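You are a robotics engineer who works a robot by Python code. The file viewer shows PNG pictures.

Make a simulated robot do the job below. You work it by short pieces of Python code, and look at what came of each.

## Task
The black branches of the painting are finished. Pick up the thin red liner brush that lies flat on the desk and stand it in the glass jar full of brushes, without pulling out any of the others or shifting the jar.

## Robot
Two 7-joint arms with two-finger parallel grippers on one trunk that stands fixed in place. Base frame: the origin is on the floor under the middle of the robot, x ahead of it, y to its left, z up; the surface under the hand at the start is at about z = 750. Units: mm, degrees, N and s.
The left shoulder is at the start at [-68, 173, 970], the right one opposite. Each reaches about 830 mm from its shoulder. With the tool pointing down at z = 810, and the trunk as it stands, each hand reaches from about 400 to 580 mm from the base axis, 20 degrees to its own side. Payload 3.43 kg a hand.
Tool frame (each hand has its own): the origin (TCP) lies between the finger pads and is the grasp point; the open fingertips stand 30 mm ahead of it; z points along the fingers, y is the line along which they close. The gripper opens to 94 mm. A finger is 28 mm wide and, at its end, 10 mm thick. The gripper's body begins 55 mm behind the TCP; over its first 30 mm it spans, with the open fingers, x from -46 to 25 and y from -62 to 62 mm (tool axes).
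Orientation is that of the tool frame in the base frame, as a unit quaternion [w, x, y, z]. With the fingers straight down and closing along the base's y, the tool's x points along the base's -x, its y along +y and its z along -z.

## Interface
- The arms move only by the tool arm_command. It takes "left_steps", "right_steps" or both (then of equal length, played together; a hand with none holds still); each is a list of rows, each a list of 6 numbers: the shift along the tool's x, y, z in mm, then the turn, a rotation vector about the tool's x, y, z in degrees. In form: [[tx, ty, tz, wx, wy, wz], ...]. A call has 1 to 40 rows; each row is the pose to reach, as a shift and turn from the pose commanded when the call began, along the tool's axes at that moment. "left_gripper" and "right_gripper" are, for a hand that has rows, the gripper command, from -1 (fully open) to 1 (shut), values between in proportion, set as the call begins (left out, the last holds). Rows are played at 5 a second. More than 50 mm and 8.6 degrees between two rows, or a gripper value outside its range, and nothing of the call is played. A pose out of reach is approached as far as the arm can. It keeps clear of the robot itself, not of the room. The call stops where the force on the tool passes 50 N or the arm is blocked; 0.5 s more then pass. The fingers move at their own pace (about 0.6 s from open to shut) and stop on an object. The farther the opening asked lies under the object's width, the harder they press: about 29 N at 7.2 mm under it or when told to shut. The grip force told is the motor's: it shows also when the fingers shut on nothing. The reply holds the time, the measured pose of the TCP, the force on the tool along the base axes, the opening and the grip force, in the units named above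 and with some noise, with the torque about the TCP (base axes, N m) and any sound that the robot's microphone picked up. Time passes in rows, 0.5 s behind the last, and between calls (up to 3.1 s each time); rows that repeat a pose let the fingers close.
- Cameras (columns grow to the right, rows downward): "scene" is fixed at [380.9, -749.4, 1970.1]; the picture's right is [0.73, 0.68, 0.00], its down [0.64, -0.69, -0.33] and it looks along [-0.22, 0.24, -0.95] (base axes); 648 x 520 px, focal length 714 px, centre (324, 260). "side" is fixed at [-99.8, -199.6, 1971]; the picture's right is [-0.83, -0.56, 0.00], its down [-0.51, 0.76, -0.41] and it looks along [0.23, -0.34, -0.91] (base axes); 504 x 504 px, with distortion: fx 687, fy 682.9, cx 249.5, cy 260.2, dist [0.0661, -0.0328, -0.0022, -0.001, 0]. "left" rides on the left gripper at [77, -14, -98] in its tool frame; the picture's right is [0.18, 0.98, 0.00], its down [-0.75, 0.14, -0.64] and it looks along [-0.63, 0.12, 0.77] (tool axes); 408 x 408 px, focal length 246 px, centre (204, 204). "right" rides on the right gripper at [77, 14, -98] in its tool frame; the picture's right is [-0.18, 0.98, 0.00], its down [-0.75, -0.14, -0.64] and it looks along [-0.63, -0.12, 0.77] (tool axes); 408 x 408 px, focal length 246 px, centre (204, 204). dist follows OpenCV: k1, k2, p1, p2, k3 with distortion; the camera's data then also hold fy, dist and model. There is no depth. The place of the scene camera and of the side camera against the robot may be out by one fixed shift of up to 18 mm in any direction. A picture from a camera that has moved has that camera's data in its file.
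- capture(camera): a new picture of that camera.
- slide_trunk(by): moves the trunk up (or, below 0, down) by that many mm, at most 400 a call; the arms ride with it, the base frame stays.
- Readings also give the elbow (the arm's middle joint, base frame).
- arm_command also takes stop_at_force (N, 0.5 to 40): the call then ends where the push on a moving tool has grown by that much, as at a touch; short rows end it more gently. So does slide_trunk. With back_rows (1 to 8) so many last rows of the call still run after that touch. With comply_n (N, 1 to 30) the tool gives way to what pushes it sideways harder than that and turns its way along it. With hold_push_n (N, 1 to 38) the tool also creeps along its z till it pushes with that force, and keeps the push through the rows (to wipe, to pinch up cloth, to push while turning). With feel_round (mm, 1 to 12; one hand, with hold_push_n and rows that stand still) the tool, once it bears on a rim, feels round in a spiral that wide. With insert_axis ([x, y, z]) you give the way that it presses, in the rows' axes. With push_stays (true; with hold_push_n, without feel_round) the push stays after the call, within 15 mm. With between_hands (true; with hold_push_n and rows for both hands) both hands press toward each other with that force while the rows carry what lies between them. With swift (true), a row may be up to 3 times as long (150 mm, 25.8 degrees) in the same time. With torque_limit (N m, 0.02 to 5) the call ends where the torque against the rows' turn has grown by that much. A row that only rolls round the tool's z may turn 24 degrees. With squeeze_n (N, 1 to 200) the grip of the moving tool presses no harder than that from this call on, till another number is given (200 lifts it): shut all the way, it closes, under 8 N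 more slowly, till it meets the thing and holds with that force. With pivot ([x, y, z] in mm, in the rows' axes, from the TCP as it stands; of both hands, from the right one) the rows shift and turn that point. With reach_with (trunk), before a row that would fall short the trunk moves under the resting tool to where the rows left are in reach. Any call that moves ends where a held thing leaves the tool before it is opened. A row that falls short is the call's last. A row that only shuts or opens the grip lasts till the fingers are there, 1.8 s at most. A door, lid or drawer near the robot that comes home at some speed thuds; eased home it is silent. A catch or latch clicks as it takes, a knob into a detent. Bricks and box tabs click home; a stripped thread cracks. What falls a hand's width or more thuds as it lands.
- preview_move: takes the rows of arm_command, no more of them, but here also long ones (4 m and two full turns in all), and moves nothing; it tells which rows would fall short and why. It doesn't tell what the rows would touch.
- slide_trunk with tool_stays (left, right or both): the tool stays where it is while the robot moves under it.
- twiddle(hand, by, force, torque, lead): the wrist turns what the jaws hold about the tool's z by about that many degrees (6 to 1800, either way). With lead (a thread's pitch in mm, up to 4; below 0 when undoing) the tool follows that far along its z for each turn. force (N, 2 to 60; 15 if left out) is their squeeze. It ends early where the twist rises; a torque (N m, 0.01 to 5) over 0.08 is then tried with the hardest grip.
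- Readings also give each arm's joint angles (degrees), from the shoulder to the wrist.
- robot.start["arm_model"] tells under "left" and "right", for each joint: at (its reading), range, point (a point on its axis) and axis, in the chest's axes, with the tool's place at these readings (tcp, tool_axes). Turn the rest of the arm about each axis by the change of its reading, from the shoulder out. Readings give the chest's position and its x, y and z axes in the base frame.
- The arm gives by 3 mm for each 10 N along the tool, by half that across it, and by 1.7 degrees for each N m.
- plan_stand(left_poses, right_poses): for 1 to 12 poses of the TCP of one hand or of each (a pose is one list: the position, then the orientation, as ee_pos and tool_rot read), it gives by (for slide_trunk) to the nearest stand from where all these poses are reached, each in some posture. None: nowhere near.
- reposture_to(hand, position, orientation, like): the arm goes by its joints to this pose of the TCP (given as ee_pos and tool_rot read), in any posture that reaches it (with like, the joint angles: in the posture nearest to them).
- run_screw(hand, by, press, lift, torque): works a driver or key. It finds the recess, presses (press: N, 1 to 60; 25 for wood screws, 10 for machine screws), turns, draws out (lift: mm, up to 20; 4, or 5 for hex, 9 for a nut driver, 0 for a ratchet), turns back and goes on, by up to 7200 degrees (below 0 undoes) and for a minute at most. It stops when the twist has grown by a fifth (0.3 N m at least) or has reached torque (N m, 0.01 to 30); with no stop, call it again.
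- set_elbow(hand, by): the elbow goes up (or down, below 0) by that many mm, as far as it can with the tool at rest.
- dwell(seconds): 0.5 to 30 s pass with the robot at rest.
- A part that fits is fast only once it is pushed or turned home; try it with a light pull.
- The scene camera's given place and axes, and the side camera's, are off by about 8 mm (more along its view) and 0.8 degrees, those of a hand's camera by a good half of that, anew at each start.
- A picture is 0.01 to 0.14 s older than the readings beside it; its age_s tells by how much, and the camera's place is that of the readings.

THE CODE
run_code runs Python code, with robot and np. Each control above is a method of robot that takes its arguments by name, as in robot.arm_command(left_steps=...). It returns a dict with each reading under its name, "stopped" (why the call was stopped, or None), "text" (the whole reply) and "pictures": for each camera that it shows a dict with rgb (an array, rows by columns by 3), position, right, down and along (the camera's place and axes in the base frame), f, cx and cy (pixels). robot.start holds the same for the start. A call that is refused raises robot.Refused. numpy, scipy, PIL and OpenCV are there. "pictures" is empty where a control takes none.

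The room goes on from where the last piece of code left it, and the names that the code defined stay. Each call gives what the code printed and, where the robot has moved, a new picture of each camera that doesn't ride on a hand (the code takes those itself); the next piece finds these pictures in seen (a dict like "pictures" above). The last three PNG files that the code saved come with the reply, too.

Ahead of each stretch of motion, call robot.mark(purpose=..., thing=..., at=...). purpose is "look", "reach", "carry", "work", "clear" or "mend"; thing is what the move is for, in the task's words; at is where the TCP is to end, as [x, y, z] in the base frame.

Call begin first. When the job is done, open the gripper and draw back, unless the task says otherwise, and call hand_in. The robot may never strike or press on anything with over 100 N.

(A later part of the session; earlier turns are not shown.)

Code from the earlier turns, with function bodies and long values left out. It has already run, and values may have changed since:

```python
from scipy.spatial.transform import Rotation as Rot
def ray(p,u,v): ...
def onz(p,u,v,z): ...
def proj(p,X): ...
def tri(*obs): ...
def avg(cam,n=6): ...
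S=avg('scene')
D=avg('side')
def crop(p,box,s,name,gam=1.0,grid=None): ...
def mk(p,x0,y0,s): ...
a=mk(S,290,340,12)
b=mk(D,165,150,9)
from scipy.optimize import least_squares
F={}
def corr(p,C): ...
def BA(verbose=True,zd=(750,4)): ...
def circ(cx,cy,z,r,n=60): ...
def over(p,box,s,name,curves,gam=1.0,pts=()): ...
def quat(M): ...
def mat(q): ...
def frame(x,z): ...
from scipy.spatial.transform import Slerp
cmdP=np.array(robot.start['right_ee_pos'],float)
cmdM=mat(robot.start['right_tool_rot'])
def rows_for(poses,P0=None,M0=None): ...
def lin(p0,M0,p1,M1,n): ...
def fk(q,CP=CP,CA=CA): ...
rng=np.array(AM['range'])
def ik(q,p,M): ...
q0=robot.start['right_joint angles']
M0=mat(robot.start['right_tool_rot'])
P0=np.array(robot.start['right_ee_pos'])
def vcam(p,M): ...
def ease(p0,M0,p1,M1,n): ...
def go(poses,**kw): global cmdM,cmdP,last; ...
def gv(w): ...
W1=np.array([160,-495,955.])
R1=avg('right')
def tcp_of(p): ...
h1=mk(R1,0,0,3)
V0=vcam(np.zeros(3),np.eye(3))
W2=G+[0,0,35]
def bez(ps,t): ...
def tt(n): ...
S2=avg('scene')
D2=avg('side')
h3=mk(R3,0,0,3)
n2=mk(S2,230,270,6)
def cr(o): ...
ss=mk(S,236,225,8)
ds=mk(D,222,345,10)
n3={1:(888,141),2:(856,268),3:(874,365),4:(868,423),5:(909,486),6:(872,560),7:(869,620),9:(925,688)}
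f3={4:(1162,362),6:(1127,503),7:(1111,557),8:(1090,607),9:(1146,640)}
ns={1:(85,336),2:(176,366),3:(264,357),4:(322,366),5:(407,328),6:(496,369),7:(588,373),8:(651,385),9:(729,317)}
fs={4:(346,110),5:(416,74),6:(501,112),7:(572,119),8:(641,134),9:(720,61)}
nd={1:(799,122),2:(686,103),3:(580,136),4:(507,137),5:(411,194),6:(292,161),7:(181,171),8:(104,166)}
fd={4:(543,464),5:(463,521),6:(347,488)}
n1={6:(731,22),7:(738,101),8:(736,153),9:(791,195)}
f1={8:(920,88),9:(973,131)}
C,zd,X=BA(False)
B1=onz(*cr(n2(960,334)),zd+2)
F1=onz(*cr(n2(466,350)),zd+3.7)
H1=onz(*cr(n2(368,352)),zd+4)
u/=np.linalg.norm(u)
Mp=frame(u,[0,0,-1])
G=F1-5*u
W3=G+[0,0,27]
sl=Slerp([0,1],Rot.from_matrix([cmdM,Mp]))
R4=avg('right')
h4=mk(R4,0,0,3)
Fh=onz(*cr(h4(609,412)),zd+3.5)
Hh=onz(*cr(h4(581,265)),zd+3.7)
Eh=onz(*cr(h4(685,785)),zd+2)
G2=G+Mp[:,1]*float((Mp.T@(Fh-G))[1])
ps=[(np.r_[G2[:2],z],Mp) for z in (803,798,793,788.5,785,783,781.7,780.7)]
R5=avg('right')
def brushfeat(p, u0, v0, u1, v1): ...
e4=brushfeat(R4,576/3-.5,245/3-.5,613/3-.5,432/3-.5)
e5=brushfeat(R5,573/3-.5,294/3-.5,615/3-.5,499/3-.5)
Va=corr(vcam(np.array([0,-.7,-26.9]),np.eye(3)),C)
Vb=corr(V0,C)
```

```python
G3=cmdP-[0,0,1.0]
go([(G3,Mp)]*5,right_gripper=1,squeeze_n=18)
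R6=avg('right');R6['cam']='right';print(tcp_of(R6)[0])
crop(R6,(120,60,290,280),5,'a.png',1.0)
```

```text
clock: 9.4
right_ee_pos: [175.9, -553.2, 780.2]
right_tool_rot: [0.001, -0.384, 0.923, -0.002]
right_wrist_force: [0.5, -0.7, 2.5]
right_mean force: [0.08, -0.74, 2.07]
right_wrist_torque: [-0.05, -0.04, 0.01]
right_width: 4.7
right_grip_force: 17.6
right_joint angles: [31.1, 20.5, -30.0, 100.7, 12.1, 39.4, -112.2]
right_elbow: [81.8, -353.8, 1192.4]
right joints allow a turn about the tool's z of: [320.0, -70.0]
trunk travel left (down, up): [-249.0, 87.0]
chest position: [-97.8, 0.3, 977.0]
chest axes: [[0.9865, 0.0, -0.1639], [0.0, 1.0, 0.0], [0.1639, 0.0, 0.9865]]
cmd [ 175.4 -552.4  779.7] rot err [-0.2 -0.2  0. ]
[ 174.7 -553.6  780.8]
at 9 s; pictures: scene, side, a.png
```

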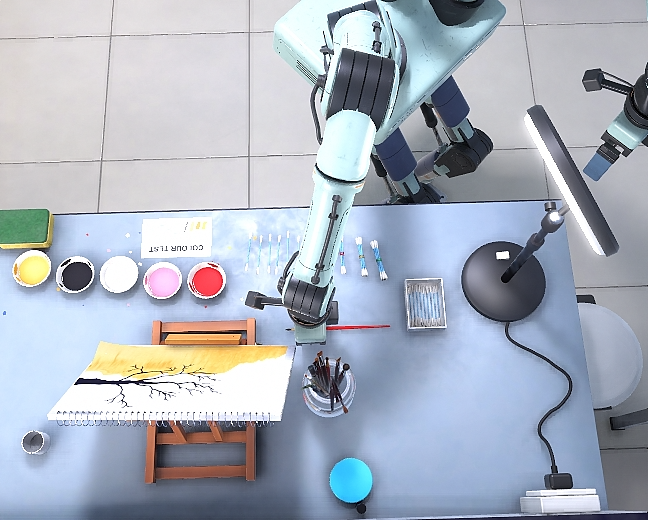

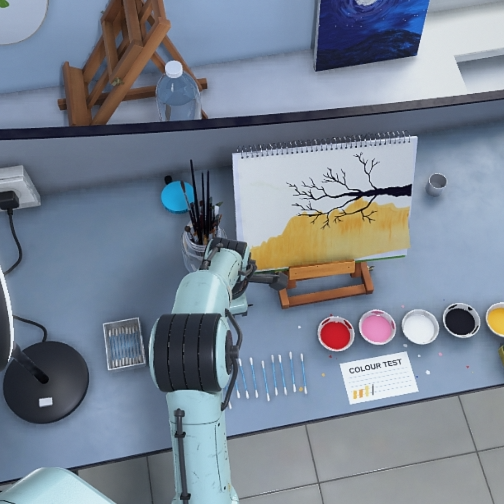

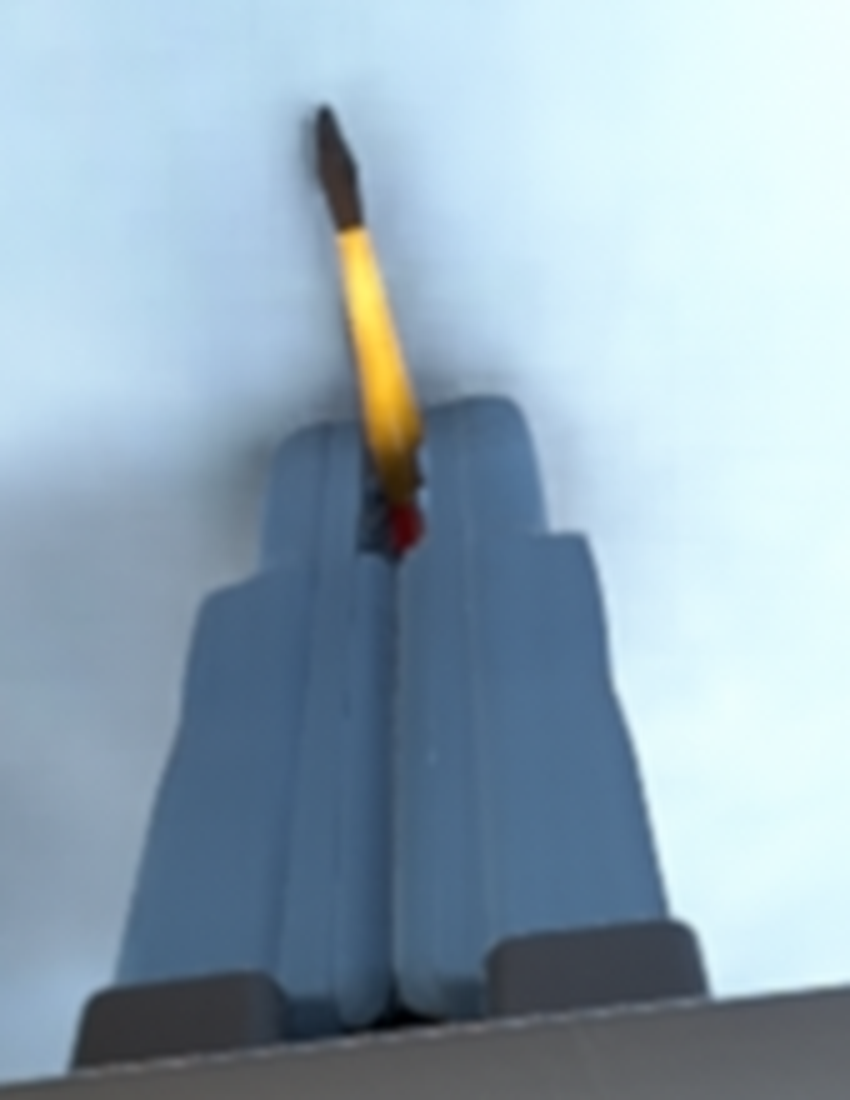

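```python
q1=mk(R1,0,70,7)
rimobs=[b(260,848),b(340,862),b(420,848),b(468,800),b(485,740),b(205,790),q1(0,570),q1(100,602),q1(200,657),q1(300,737),q1(360,820),q1(366,880),q1(330,945),q1(160,975),a(703,500),a(685,590),a(460,718),a(310,660),a(240,570),a(690,420)]
rimobs=[cr(o) for o in rimobs]
o=least_squares(lambda x:[np.linalg.norm(onz(*ob,x[2])[:2]-x[:2])-x[3] for ob in rimobs],[272,-614,872,29]);RIM=o.x;print('rim',RIM,o.fun)
def line2(oa,ob):
    ns=[];ds_=[]
    for pair in (oa,ob):
        o1,d1=ray(*cr(pair[0]));_,d2_=ray(*cr(pair[1]));n=np.cross(d1,d2_);ns.append(n);ds_.append(n@o1)
    return lambda z:np.linalg.solve(np.array(ns+[[0,0,1]]),np.array(ds_+[z]))
LB={'brown':(line2((a(675,870),a(575,620)),(b(150,278),b(265,700))),959,3.5),
    'mop':(line2((a(677,325),a(590,465)),(b(205,708),b(262,825))),918,2.8),
    'tall1':(line2((a(508,840),a(503,590)),(b(235,90),b(322,820))),1015,4)}
for n,(f,zt_,r) in LB.items(): print(n,[f(z) for z in (755,820,872,zt_)])
T3=lambda *o:tri(*[cr(x) for x in o])
print('angled',T3(a(583,240),b(277,752),q1(165,1085)),T3(a(568,325),q1(290,905)))
print('short',T3(a(570,735),b(243,485)))
print('yellow',T3(a(445,218),b(368,775),q1(105,905)))
for px in ((338,205),(390,187),(325,470),(240,810)):
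    print(px,[(z,((proj(corr(S,C),onz(*cr(b(*px)),z))[0]+.5-[290,340])*12).round()) for z in (860,900,940,980,1000,1020,1040)])
cur=[(circ(*RIM),'red')]+[([f(755),f(zt_)],'lime') for f,zt_,r in LB.values()]+[([[289,-608,755],[294,-606,872]],'magenta')]
over(S2,(290,340,370,430),12,'a.png',cur,.9)
over(D2,(165,150,245,290),9,'b.png',cur,.7)
over(R1,(0,70,130,260),7,'c.png',cur,1.2)
```

```text
rim [ 273.9 -612.1  878.3   29.9] [ 1.3  0.6  2.   0.7 -1.1  0.1 -0.2 -1.  -1.7 -1.   0.2 -0.1 -0.5 -1.5
  0.2  0.9 -0.1  0.2  1.2 -0.3]
brown [array([ 252.4, -585.3,  755. ]), array([ 277.9, -602.5,  820. ]), array([ 298.3, -616.2,  872. ]), array([ 332.3, -639.2,  959. ])]
mop [array([ 277. , -606.1,  755. ]), array([ 279.6, -597.8,  820. ]), array([ 281.7, -591.1,  872. ]), array([ 283.5, -585.3,  918. ])]
tall1 [array([ 284.4, -614. ,  755. ]), array([ 294.4, -625.8,  820. ]), array([ 302.4, -635.3,  872. ]), array([ 324.4, -661.3, 1015. ])]
angled (array([ 267.4, -584.9,  918.6]), [0.5, 0.8, 0.7]) (array([ 270.9, -588.3,  886.8]), [1.5, 1.5])
short (array([ 307.7, -630.4,  913.9]), [0.0, 0.0])
yellow (array([ 252.3, -593.8,  911.5]), [0.3, 0.5, 0.3])
(338, 205) [(860, array([ 343., 1545.])), (900, array([ 350., 1321.])), (940, array([ 358., 1084.])), (980, array([367., 832.])), (1000, array([371., 700.])), (1020, array([376., 564.])), (1040, array([380., 424.]))]
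(390, 187) [(860, array([ 252., 1568.])), (900, array([ 261., 1343.])), (940, array([ 269., 1106.])), (980, array([279., 853.])), (1000, array([283., 721.])), (1020, array([288., 585.])), (1040, array([294., 444.]))]
(325, 470) [(860, array([ 430., 1036.])), (900, array([437., 820.])), (940, array([444., 591.])), (980, array([451., 348.])), (1000, array([455., 221.])), (1020, array([459.,  90.])), (1040, array([463., -46.]))]
(240, 810) [(860, array([636., 452.])), (900, array([641., 245.])), (940, array([646.,  26.])), (980, array([ 651., -207.])), (1000, array([ 654., -329.])), (1020, array([ 657., -455.])), (1040, array([ 660., -585.]))]
at 9 s; pictures: a.png, b.png, c.png
```

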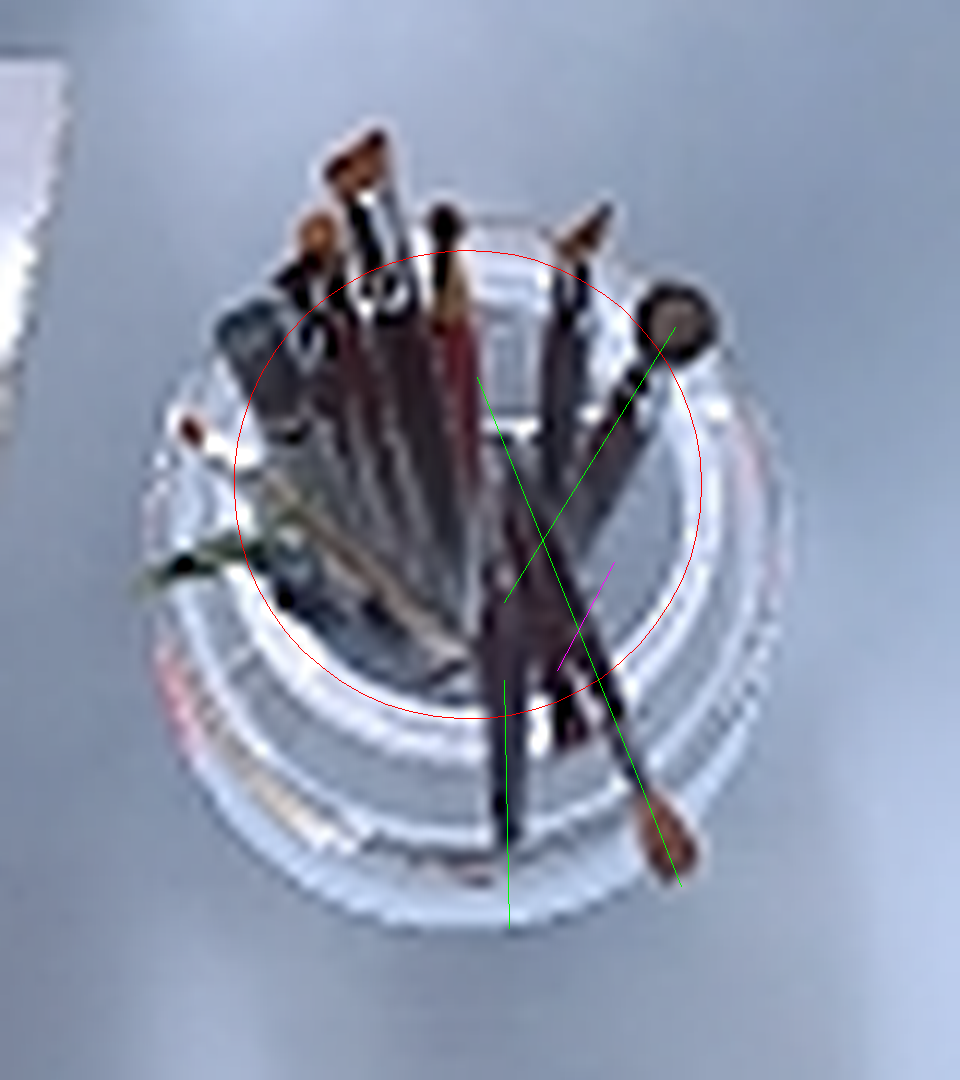

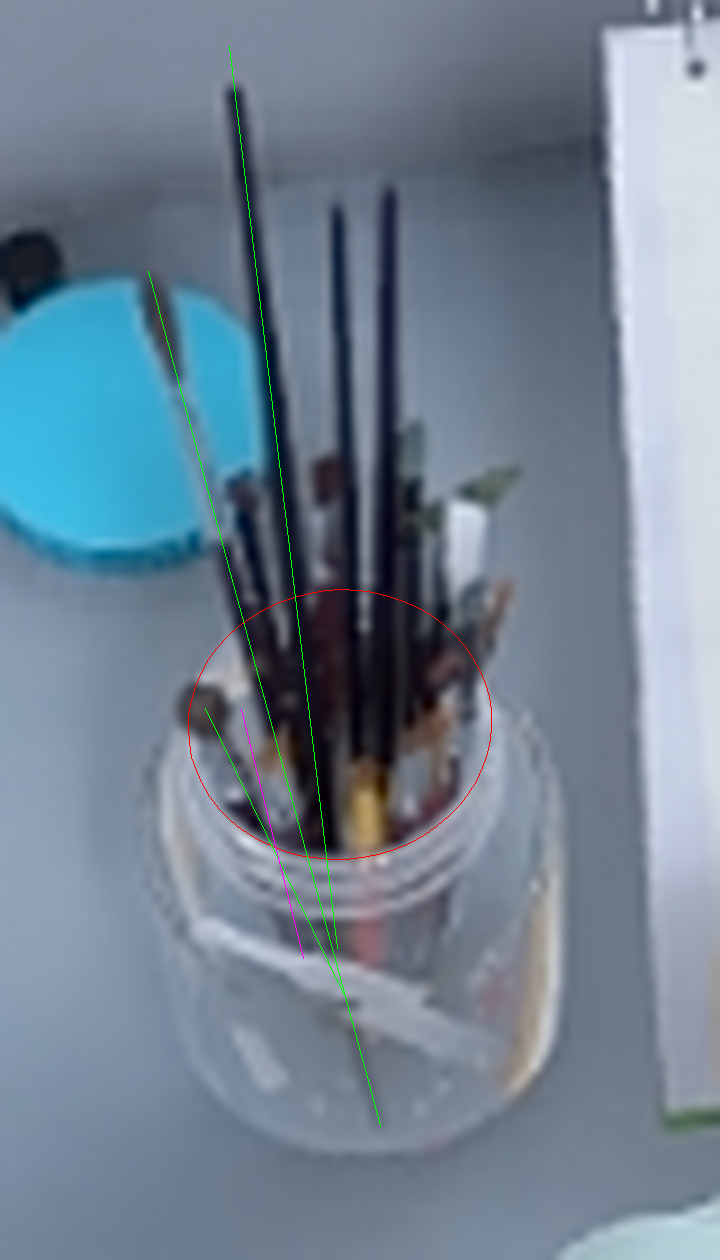

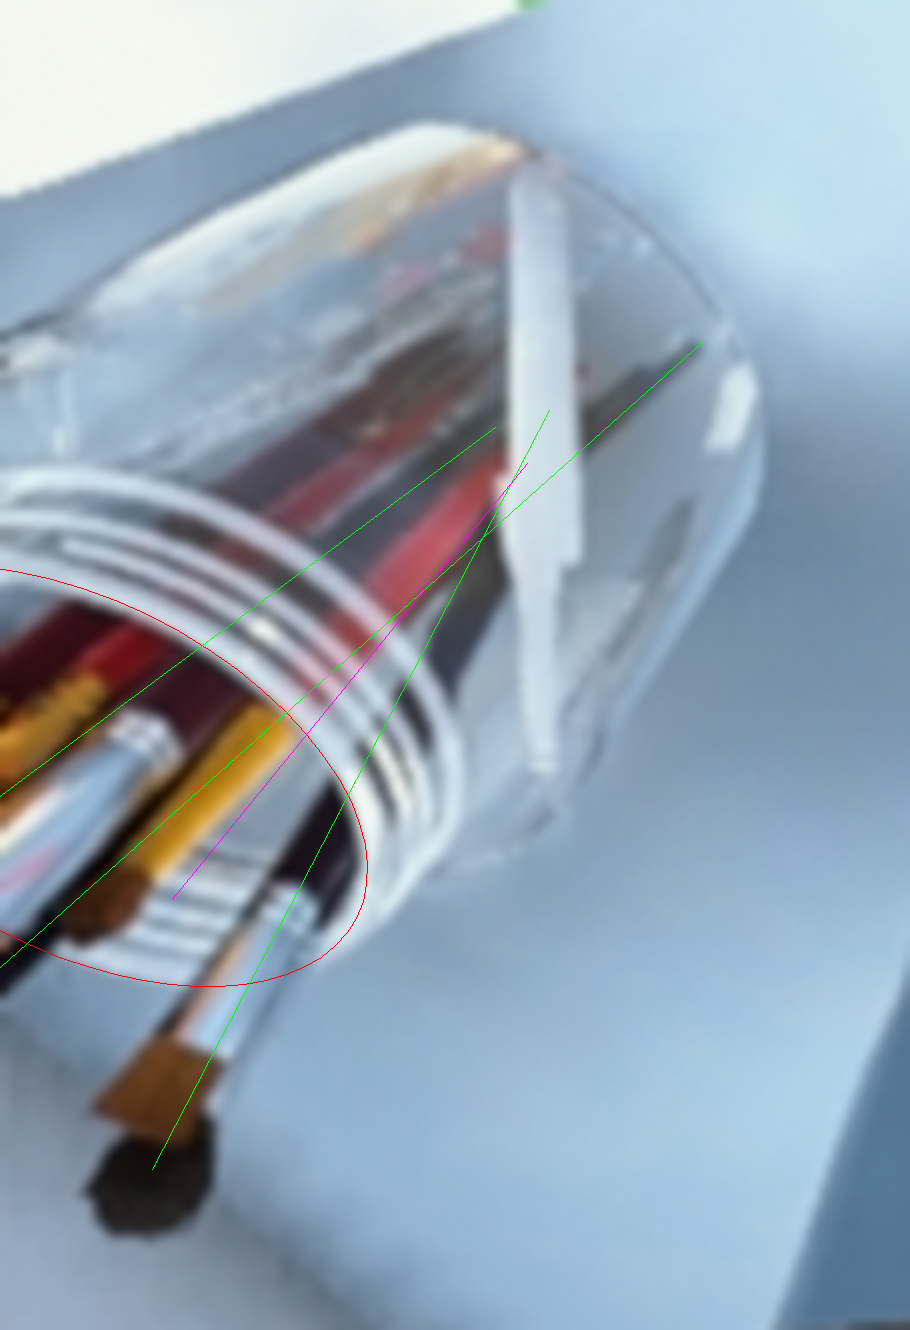

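```python
Sc=corr(S,C);Dc=corr(D,C)
E=np.array([293.5,-603.0,878.]);e=Sc['position']-E;e/=np.linalg.norm(e);print(e*100,(proj(Sc,E)[0]+.5-[290,340])*12)
BUTT=np.array([-140.,0,28.2]);GRIP=np.array([0,0,27.]);TIP=np.array([45.,0,26.6])
def insM(az): 
    z=np.array([np.cos(np.radians(az)),np.sin(np.radians(az)),0]);z-=e*(z@e);return frame(e,z)
def online(z): return E+e*(z-E[2])/e[2]
# lamp head as a disc
def disc(x,n=200):
    nn=np.array([np.cos(x[4])*np.cos(x[3]),np.cos(x[4])*np.sin(x[3]),np.sin(x[4])]);A=frame([0,0,1],nn);t=np.linspace(0,2*np.pi,n)
    return x[:3]+x[5]*(np.outer(np.cos(t),A[:,0])+np.outer(np.sin(t),A[:,1]))
def lres(x):
    p=disc(x);us=proj(Sc,p);ud=proj(Dc,p);A_=np.array([527,113.]);B_=np.array([605,255.]);d=(B_-A_)/np.linalg.norm(B_-A_);n=np.array([-d[1],d[0]])
    s=(us-A_)@d;w=(us-A_)@n
    from scipy.spatial import cKDTree
    k=cKDTree(proj(Dc,disc(x,3000)))
    return np.r_[s.min(),s.max()-np.linalg.norm(B_-A_),w.max()-5,w.min()+5,k.query([[0,264],[8,288],[13,322],[11,355]])[0]]
o=least_squares(lres,[338,-240,1120,-2.1,-.45,105],x_scale=[10,10,10,.1,.1,10],diff_step=1e-3);LD=o.x;print('lamp',LD,np.degrees(LD[3:5]),o.fun)
lamp=np.vstack([disc(np.r_[LD[:5],LD[5]*k],40) for k in(1,.7,.35)]+[np.array([[367,-255,z] for z in range(770,1070,15)])])
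jar=np.vstack([circ(*RIM[:2],z,r,24) for z,r in((878,32),(845,43),(800,43),(760,43))]+[np.array([f(z) for z in np.linspace(870,zt_+6,12)]) for f,zt_,r in LB.values()]
   +[np.linspace([270,-612,800],t,14) for t in ([267,-584,928],[252,-594,916],onz(*cr(a(355,150)),940),onz(*cr(a(315,225)),940),onz(*cr(a(230,320)),950),onz(*cr(a(190,430)),940),onz(*cr(b(390,187)),1040),onz(*cr(b(338,205)),1020))])
pe=X['padTR']-X['padTL'];pad=np.array([X['padBL']+s*(X['padTL']-X['padBL'])+t*pe for s in np.linspace(0,1,25) for t in np.linspace(0,.5,18)])
def boxd(P_,lo,hi): return np.linalg.norm(np.maximum(0,np.maximum(np.array(lo)-P_,P_-np.array(hi))),axis=1).min()
def segd(P_,A,B):
    d=B-A;t=np.clip((P_-A)@d/(d@d),0,1);return np.linalg.norm(P_-A-np.outer(t,d),axis=1).min()
def clear(p,M,ob):
    L=(ob-p)@M
    return min(boxd(L,[-14,-20,-55],[14,20,30]),boxd(L,[-25,-48,-200],[25,48,-55]),boxd(L,[-55,-25,-130],[0,25,-70]),boxd(L,[30,-8,-135],[100,36,-80]))
def report(ps,step=1):
    q=last['right_joint angles']
    for i,(p,M) in enumerate(ps):
        q,er=ik(q,p,M);pts=fk(q)[2]
        if i%step==0 or i==len(ps)-1: print(i,p,'butt',p+M@BUTT,'hand-jar %.0f hand-pad %.0f brush-jar %.0f arm-lamp %.0f'%(clear(p,M,jar),clear(p,M,pad),segd(jar,p+M@BUTT,p+M@TIP),min(segd(lamp,pts[3],pts[4]),segd(lamp,pts[4],pts[5]),segd(lamp,pts[5],p))),'q',q.round(),round(er,3))
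def carry(az,zb=945,n=22):
    Mi=insM(az);T=online(zb)-Mi@BUTT;sl=Slerp([0,1],Rot.from_matrix([cmdM,Mi]))
    out=[]
    for t in tt(n):
        k=np.clip((t-.08)/.87,0,1);k=.5*k+.5*k*k*(3-2*k)
        out.append((bez([cmdP,cmdP+[-14,16,120],T+[-95,100,25],T],t),sl(k).as_matrix()))
    return out,Mi,T
for az in (-120,-125,-130):
    ps,Mi,T=carry(az);Tf=online(765)-Mi@BUTT
    full=ps+lin(T,Mi,Tf,Mi,5)+lin(Tf,Mi,Tf-50*Mi[:,2]+[0,0,10],Mi,3)
    print(az,robot.preview_move(right_steps=rows_for(full))['text'])
    if az==-125: report(full)
```

```text
[  8.1 -12.7  98.9] [628.7 535.9]
lamp [ 351.4 -272.5 1175.2   -2.    -0.5   98.8] [-113.2  -30.3] [-0.2  0.   0.3  0.   0.2  0.4  0.4  0.2]
-120 every row is in reach
-125 every row is in reach
0 [ 174.6 -551.4  787.5] butt [ 273.3 -452.1  759.3] hand-jar 22 hand-pad 14 brush-jar 70 arm-lamp 206 q [  30.   20.  -30.  101.   11.   40. -111.] 0.0
1 [ 174.  -550.   797.8] butt [ 272.7 -450.7  769.6] hand-jar 25 hand-pad 21 brush-jar 73 arm-lamp 208 q [  30.   18.  -31.  101.   10.   41. -111.] 0.0
2 [ 173.6 -548.3  810.7] butt [ 272.3 -449.   782.3] hand-jar 33 hand-pad 30 brush-jar 75 arm-lamp 210 q [  28.   16.  -32.  101.    9.   43. -109.] 0.0
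3 [ 173.9 -546.3  826.4] butt [ 271.1 -447.2  792.6] hand-jar 38 hand-pad 31 brush-jar 75 arm-lamp 210 q [  25.   14.  -33.  102.    4.   44. -105.] 0.0
4 [ 175.1 -544.   844.7] butt [ 270.  -445.6  803.5] hand-jar 39 hand-pad 32 brush-jar 77 arm-lamp 208 q [ 20.  12. -35. 102.  -3.  46. -99.] 0.0
5 [ 177.3 -541.7  865.4] butt [ 269.  -444.5  814.8] hand-jar 39 hand-pad 40 brush-jar 76 arm-lamp 205 q [ 16.  10. -37. 102. -12.  48. -91.] 0.0
6 [ 180.9 -539.4  888.1] butt [ 267.8 -444.5  826.2] hand-jar 38 hand-pad 54 brush-jar 76 arm-lamp 198 q [ 11.   8. -37. 101. -21.  52. -83.] 0.0
7 [ 186.  -537.5  912.3] butt [ 266.5 -446.2  837.6] hand-jar 47 hand-pad 68 brush-jar 80 arm-lamp 187 q [  6.   6. -37. 100. -30.  58. -76.] 0.0
8 [ 192.6 -536.1  937.4] butt [ 264.8 -450.2  849. ] hand-jar 59 hand-pad 83 brush-jar 82 arm-lamp 171 q [  2.   6. -36.  98. -38.  64. -71.] 0.0
9 [ 200.7 -535.5  962.5] butt [ 262.9 -456.8  860.8] hand-jar 53 hand-pad 97 brush-jar 73 arm-lamp 151 q [ -1.   6. -35.  95. -44.  71. -67.] 0.0
10 [ 210.2 -536.   986.7] butt [ 260.9 -466.4  872.8] hand-jar 52 hand-pad 109 brush-jar 71 arm-lamp 131 q [ -4.   8. -34.  93. -50.  77. -65.] 0.0
11 [ 220.9 -537.8 1009.4] butt [ 259.2 -478.5  885.2] hand-jar 57 hand-pad 118 brush-jar 72 arm-lamp 113 q [ -6.  11. -34.  89. -56.  83. -65.] 0.0
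12 [ 232.5 -541.  1029.7] butt [ 258.3 -492.9  897.7] hand-jar 69 hand-pad 125 brush-jar 71 arm-lamp 97 q [ -7.  14. -34.  86. -61.  87. -66.] 0.0
13 [ 244.8 -545.7 1047.2] butt [ 258.5 -508.8  909.9] hand-jar 66 hand-pad 129 brush-jar 64 arm-lamp 85 q [ -8.  17. -35.  83. -65.  91. -68.] 0.0
14 [ 257.4 -551.7 1061.4] butt [ 260.2 -525.4  921. ] hand-jar 59 hand-pad 130 brush-jar 54 arm-lamp 76 q [ -8.  21. -36.  79. -69.  93. -70.] 0.0
15 [ 270.  -559.  1072.2] butt [ 263.4 -542.   930.5] hand-jar 52 hand-pad 129 brush-jar 41 arm-lamp 69 q [ -7.  24. -36.  75. -72.  93. -72.] 0.0
16 [ 282.1 -567.2 1079.7] butt [ 267.8 -558.1  937.9] hand-jar 47 hand-pad 126 brush-jar 28 arm-lamp 66 q [ -6.  27. -37.  72. -74.  94. -74.] 0.0
17 [ 293.5 -575.8 1084.4] butt [ 273.3 -573.   943. ] hand-jar 45 hand-pad 121 brush-jar 20 arm-lamp 67 q [ -4.  31. -38.  67. -75.  93. -76.] 0.0
18 [ 303.9 -584.6 1086.6] butt [ 279.2 -586.5  946. ] hand-jar 46 hand-pad 117 brush-jar 22 arm-lamp 70 q [ -2.  34. -38.  63. -76.  93. -78.] 0.0
19 [ 313.  -592.9 1087. ] butt [ 285.3 -598.   947. ] hand-jar 46 hand-pad 114 brush-jar 27 arm-lamp 75 q [ -0.  36. -38.  59. -76.  92. -80.] 0.0
20 [ 320.6 -600.4 1086.3] butt [ 293.  -605.4  946.3] hand-jar 45 hand-pad 111 brush-jar 30 arm-lamp 81 q [  2.  39. -38.  54. -75.  92. -83.] 0.0
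21 [ 326.7 -606.5 1085. ] butt [ 299.  -611.6  945. ] hand-jar 44 hand-pad 108 brush-jar 28 arm-lamp 88 q [  4.  41. -38.  50. -74.  92. -85.] 0.0
22 [ 323.7 -601.9 1049. ] butt [ 296. -607.  909.] hand-jar 28 hand-pad 93 brush-jar 23 arm-lamp 88 q [  3.  41. -37.  56. -74.  91. -78.] 0.0
23 [ 320.8 -597.3 1013. ] butt [ 293.1 -602.4  873. ] hand-jar 26 hand-pad 86 brush-jar 11 arm-lamp 90 q [  3.  43. -37.  60. -73.  90. -72.] 0.0
24 [ 317.8 -592.6  977. ] butt [ 290.1 -597.7  837. ] hand-jar 19 hand-pad 81 brush-jar 10 arm-lamp 93 q [  4.  45. -36.  63. -73.  90. -67.] 0.0
25 [ 314.9 -588.   941. ] butt [ 287.2 -593.1  801. ] hand-jar 8 hand-pad 76 brush-jar 10 arm-lamp 98 q [  5.  48. -36.  65. -72.  89. -63.] 0.0
26 [ 311.9 -583.3  905. ] butt [ 284.2 -588.4  765. ] hand-jar 0 hand-pad 73 brush-jar 10 arm-lamp 95 q [  6.  51. -35.  66. -71.  88. -59.] 0.0
27 [ 321.6 -569.8  909.3] butt [ 293.9 -574.9  769.3] hand-jar 5 hand-pad 90 brush-jar 4 arm-lamp 84 q [  4.  52. -35.  65. -70.  90. -60.] 0.0
28 [ 331.2 -556.2  913.6] butt [ 303.6 -561.3  773.6] hand-jar 20 hand-pad 107 brush-jar 12 arm-lamp 73 q [  3.  52. -34.  64. -70.  92. -61.] 0.0
29 [ 340.9 -542.7  917.9] butt [ 313.2 -547.8  777.9] hand-jar 37 hand-pad 124 brush-jar 29 arm-lamp 62 q [  2.  53. -34.  62. -69.  94. -62.] 0.0
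-130 every row is in reach
at 9 s; pictures: scene, side
```

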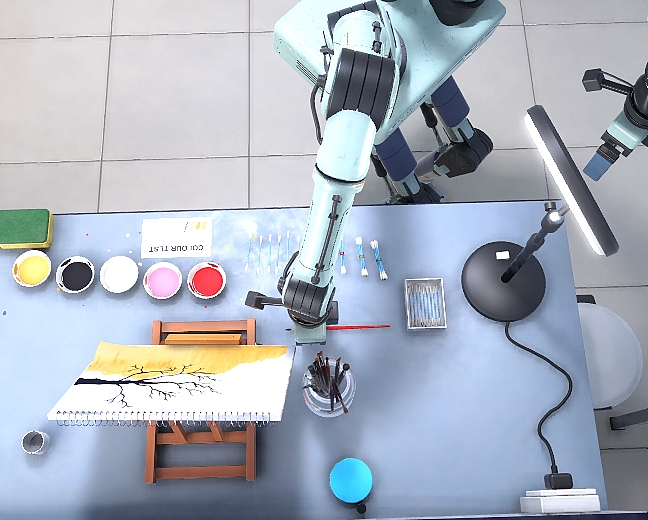

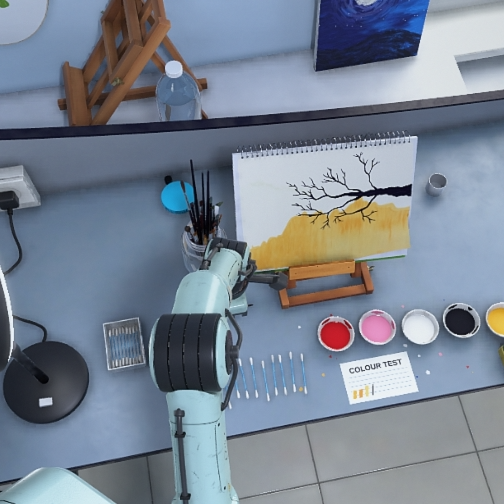

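```python
def carry(az,zb=945,n=22,c1=(-14,16,120),c2=(-95,100,25),k0=.08,k1=.95):
    Mi=insM(az);T=online(zb)-Mi@BUTT;sl=Slerp([0,1],Rot.from_matrix([cmdM,Mi]))
    out=[]
    for t in tt(n):
        k=np.clip((t-k0)/(k1-k0),0,1);k=.5*k+.5*k*k*(3-2*k)
        out.append((bez([cmdP,cmdP+c1,T+c2,T],t),sl(k).as_matrix()))
    return out,Mi,T
def armlamp(ps,q=None):
    q=last['right_joint angles'] if q is None else q;out=[]
    for p,M in ps:
        q,er=ik(q,p,M);pts=fk(q)[2]
        out.append((min(segd(lamp,pts[3],pts[4]),segd(lamp,pts[4],pts[5]),segd(lamp,pts[5],p)),pts[3],pts[4],pts[5],q))
    return out
for az in (-95,-100,-105,-110,-115,-125):
    ps,Mi,T=carry(az,c2=(-95,75,25));Tf=online(765)-Mi@BUTT
    full=ps+lin(T,Mi,Tf,Mi,5)+lin(Tf,Mi,Tf-50*Mi[:,2]+[0,0,10],Mi,3)
    o=armlamp(full)
    print(az,'min carry %.0f'%min(x[0] for x in o[:22]),'ins %.0f'%min(x[0] for x in o[22:27]),'back %.0f'%o[-1][0],'elbow',o[26][1],o[26][2],o[26][3],'mop',Mi.T@(X['mop']-Tf),'stem',Mi.T@(LB['mop'][0](895)-Tf),'brown',Mi.T@(LB['brown'][0](888)-Tf))
print(X['mop'],X['tall1'])
crop(S2,(490,80,648,290),5,'a.png',1.0)
crop(D2,(0,230,100,430),5,'b.png',1.0)
```

```text
-95 min carry 106 ins 109 back 84 elbow [ 157.4 -294.9 1170.7] [ 227.3 -330.6 1106.2] [ 318.3 -375.8  931.3] mop [11.4 15.3  6.4] stem [-11.7  13.7  12.6] brown [-12.7 -11.5  43.1]
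-100 min carry 96 ins 98 back 77 elbow [ 169.4 -288.9 1159.9] [ 241.7 -326.4 1099.2] [ 338.4 -378.4  929.3] mop [11.4 17.1  7.8] stem [-11.7  15.   13.9] brown [-12.7 -12.8  42.1]
-105 min carry 87 ins 89 back 74 elbow [ 181.2 -283.5 1147.5] [ 255.8 -323.1 1091.1] [ 358.2 -382.8  927.1] mop [11.4 18.8  9.3] stem [-11.7  16.2  15.2] brown [-12.7 -13.9  40.9]
-110 min carry 79 ins 83 back 69 elbow [ 192.4 -279.1 1133.3] [ 269.3 -320.9 1081.7] [ 377.4 -388.9  924.7] mop [11.4 20.4 11.1] stem [-11.7  17.2  16.7] brown [-12.7 -15.   39.7]
-115 min carry 73 ins 79 back 65 elbow [ 202.9 -276.2 1117.1] [ 281.9 -320.1 1070.8] [ 396.  -396.6  922.2] mop [11.4 21.8 12.9] stem [-11.7  18.2  18.2] brown [-12.7 -15.9  38.3]
-125 min carry 68 ins 87 back 61 elbow [ 220.4 -276.4 1077.8] [ 303.8 -323.7 1044.1] [ 430.7 -416.6  916.8] mop [11.4 24.1 16.9] stem [-11.7  19.6  21.5] brown [-12.7 -17.4  35.4]
[ 283.5 -584.8  918.7] [ 317.9 -654.3 1015.4]
at 9 s; pictures: a.png, b.png
```

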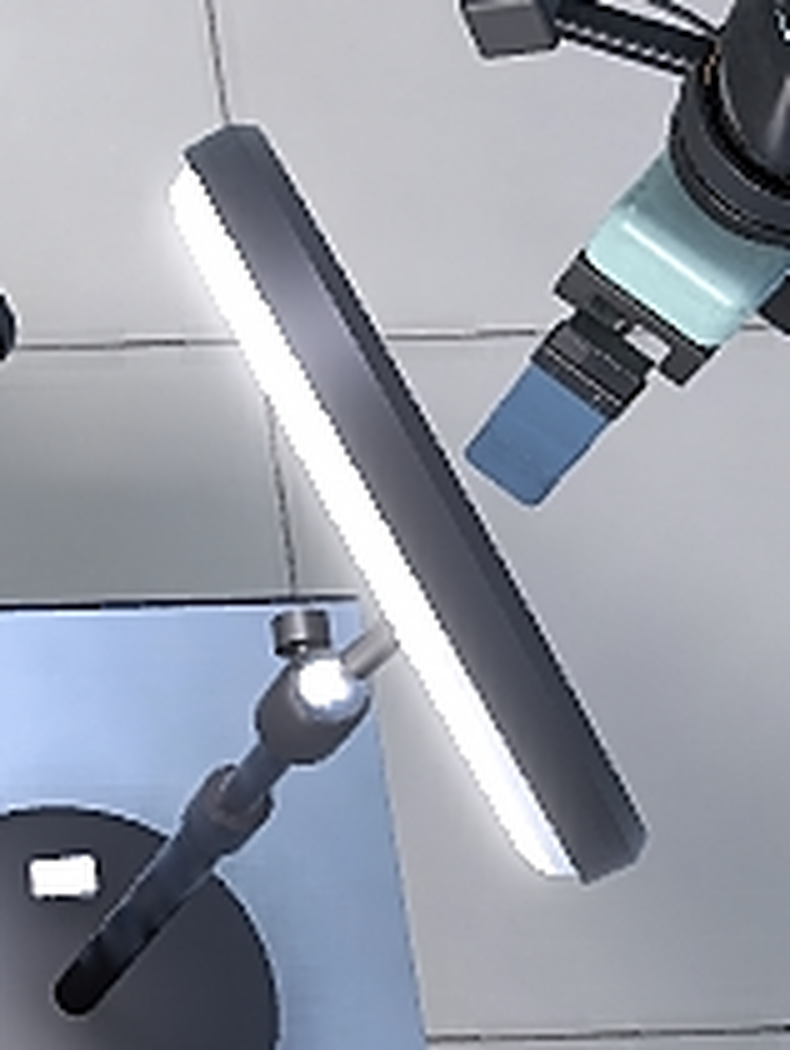

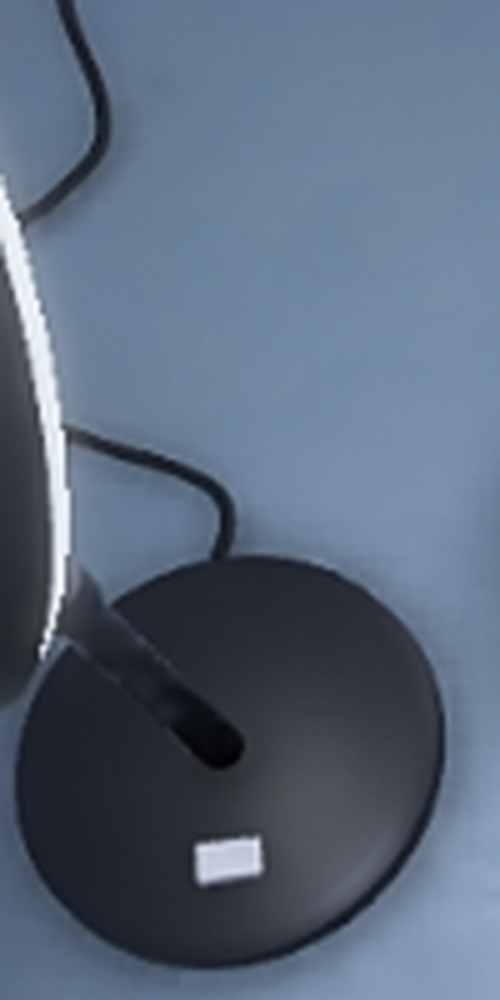

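```python
def ik(q,p,M,it=8):
    q=np.array(q,float)
    for _ in range(it):
        pp,MM,pts,axs=fk(q)
        e_=np.r_[(p-pp)/300,Rot.from_matrix(M@MM.T).as_rotvec()]
        if np.linalg.norm(e_)<1e-4: break
        Jm=np.vstack([np.cross(axs,pp-pts).T/300,axs.T])
        q=np.clip(q+np.degrees(Jm.T@np.linalg.solve(Jm@Jm.T+1e-4*np.eye(6),e_)),rng[:,0],rng[:,1])
    return q,np.linalg.norm(e_)
Mo=mat([0,-.327,.945,0]);q=q0
for seg,real in ((ease(P0,M0,W1,Mo,16),[22.9,-7.2,-23.7,103.8,-10.4,62.1,-83.6]),([(bez([W1,W2+[5,5,55],W2],t),Mo) for t in tt(16)],[37.7,12.5,-35.3,106.8,14.5,41.9,-119.7]),(lin(W2,Mo,W3,Mp,10),[28.9,17.2,-31.6,100.3,9.4,42.9,-110.1]),(lin(W3,Mp,G3,Mp,4),[31.1,20.5,-30,100.7,12.1,39.4,-112.2])):
    for p,M in seg: q,_=ik(q,p,M)
    print(q-real);q=np.array(real)
def carry(az,zb=945,n=24,c1=(-14,16,120),c2=(-95,75,25),k0=.08,k1=.95,yaw=0):
    Mi=insM(az);T=online(zb)-Mi@BUTT;sl=Slerp([0,1],Rot.from_matrix([cmdM,Mi]))
    out=[]
    for t in tt(n):
        k=np.clip((t-k0)/(k1-k0),0,1);k=.7*k+.3*k*k*(3-2*k)
        out.append((bez([cmdP,cmdP+c1,T+c2,T],t),Rot.from_euler('z',yaw*np.sin(np.pi*k),degrees=True).as_matrix()@sl(k).as_matrix()))
    return out,Mi,T
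for az,az2,yaw in ((-115,-115,0),(-115,-115,20),(-115,-115,40),(-95,-115,0),(-95,-115,20),(-95,-115,35),(-85,-115,20),(-105,-115,35),(-105,-115,50)):
    ps,Mi,T=carry(az,yaw=yaw);M2=insM(az2);Tf=online(765)-M2@BUTT
    full=ps+lin(T,Mi,Tf,M2,5)+lin(Tf,M2,Tf-45*M2[:,2]+[0,0,10],insM(az2+15),3)
    o=armlamp(full)
    print(az,az2,yaw,'min carry %.0f'%min(x[0] for x in o[:24]),'ins %.0f'%min(x[0] for x in o[24:29]),'back %.0f'%o[-1][0],'elbow',o[28][1],'q7min %.0f'%min(x[4][6] for x in o),
      'hand-jar %.0f hand-pad %.0f brush-jar %.0f'%(min(clear(p,M,jar) for p,M in ps[3:]),min(clear(p,M,pad) for p,M in ps[3:]),min(segd(jar,p+M@BUTT,p+M@TIP) for p,M in ps)))
```

```text
[ 0.3 -0.   0.5  0.5 -0.2 -0.5  0.3]
[-0.3  0.1 -0.1  0.2  0.2 -0.4 -0.1]
[-0.7  0.5 -0.8 -0.3  0.7  0.3 -0.3]
[-0.2  0.4 -0.2 -0.1  0.2  0.2  0. ]
-115 -115 0 min carry 70 ins 76 back 65 elbow [ 205.1 -271.4 1116.3] q7min -112 hand-jar 37 hand-pad 30 brush-jar 19
-115 -115 20 min carry 82 ins 89 back 80 elbow [ 196.7 -289.4 1118.6] q7min -112 hand-jar 37 hand-pad 30 brush-jar 19
-115 -115 40 min carry 93 ins 101 back 84 elbow [ 187.5 -308.5 1118.6] q7min -112 hand-jar 37 hand-pad 30 brush-jar 18
-95 -115 0 min carry 104 ins 94 back 79 elbow [ 197.4 -287.9 1118.5] q7min -112 hand-jar 38 hand-pad 30 brush-jar 18
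-95 -115 20 min carry 110 ins 107 back 84 elbow [ 189.  -305.5 1118.7] q7min -112 hand-jar 38 hand-pad 30 brush-jar 18
-95 -115 35 min carry 114 ins 115 back 85 elbow [ 181.9 -319.9 1117.3] q7min -112 hand-jar 38 hand-pad 30 brush-jar 18
-85 -115 20 min carry 128 ins 116 back 84 elbow [ 185.6 -312.3 1118.2] q7min -112 hand-jar 36 hand-pad 30 brush-jar 18
-105 -115 35 min carry 101 ins 104 back 84 elbow [ 185.8 -311.9 1118.3] q7min -112 hand-jar 38 hand-pad 30 brush-jar 18
-105 -115 50 min carry 108 ins 114 back 85 elbow [ 177.5 -328.6 1115.7] q7min -112 hand-jar 39 hand-pad 30 brush-jar 18
at 9 s; pictures: none, as the robot has not moved
```

```python
ps,Mi,T=carry(-97,zb=945,n=24,yaw=24,c2=(-95,80,30))
allp=[(cmdP,cmdM)]+ps
print(max(np.linalg.norm(a_[0]-b_[0]) for a_,b_ in zip(allp,allp[1:])),max(np.degrees(Rot.from_matrix(a_[1].T@b_[1]).magnitude()) for a_,b_ in zip(allp,allp[1:])))
o=armlamp(ps);ml=min(x[0] for x in o);mb=min((p+M@BUTT)[2] for p,M in ps);print(ml,mb)
pv=robot.preview_move(right_steps=rows_for(ps));print(pv['text'])
assert ml>103 and mb>755 and 'every row is in reach' in pv['text']
Tf=online(765)-insM(-115)@BUTT
robot.mark(purpose='carry',thing='thin red liner brush, to stand in the glass jar',at=[float(x) for x in Tf])
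go(ps)
R7=avg('right');R7['cam']='right';S3=avg('scene');S3['cam']='scene';D3=avg('side');D3['cam']='side'
pts=[('butt',cmdP+cmdM@BUTT),('tip',cmdP+cmdM@TIP),('E',E)]
over(R7,(0,0,408,408),3,'a.png',[],1.1,pts+[('tall',X['tall1']),('brown',X['brown']),('padTL',X['padTL'])])
over(S3,(290,330,390,430),10,'b.png',[],.9,pts)
over(D3,(125,110,255,290),7,'c.png',[],.8,pts)
print(o[-1][4])
```

```text
24.24198960878972 7.841593453185919
107.86397280314982 758.5291190788355
every row is in reach
clock: 14.7
right_ee_pos: [312.4, -604.7, 1087.1]
right_tool_rot: [-0.521, -0.519, 0.537, -0.414]
right_wrist_force: [-1.2, 0.1, -0.3]
right_wrist_torque: [-0.02, 0.04, 0.02]
right_width: 4.8
right_grip_force: 18.3
right_joint angles: [10.1, 13.3, -12.9, 90.5, -103.2, 76.8, -66.7]
right_elbow: [83.8, -303.6, 1228.1]
right joints allow a turn about the tool's z of: [240.0, -100.0]
trunk travel left (down, up): [-249.0, 87.0]
chest position: [-97.9, 0.3, 976.9]
chest axes: [[0.9865, 0.0, -0.1639], [0.0, 1.0, 0.0], [0.1639, 0.0, 0.9865]]
cmd [ 314.  -601.7 1086.7] rot err [-0.1 -0.   0.1]
[   7.7   13.9  -15.9   90.3 -102.4   76.4  -66.4]
at 15 s; pictures: scene, side, a.png, b.png, c.png
```

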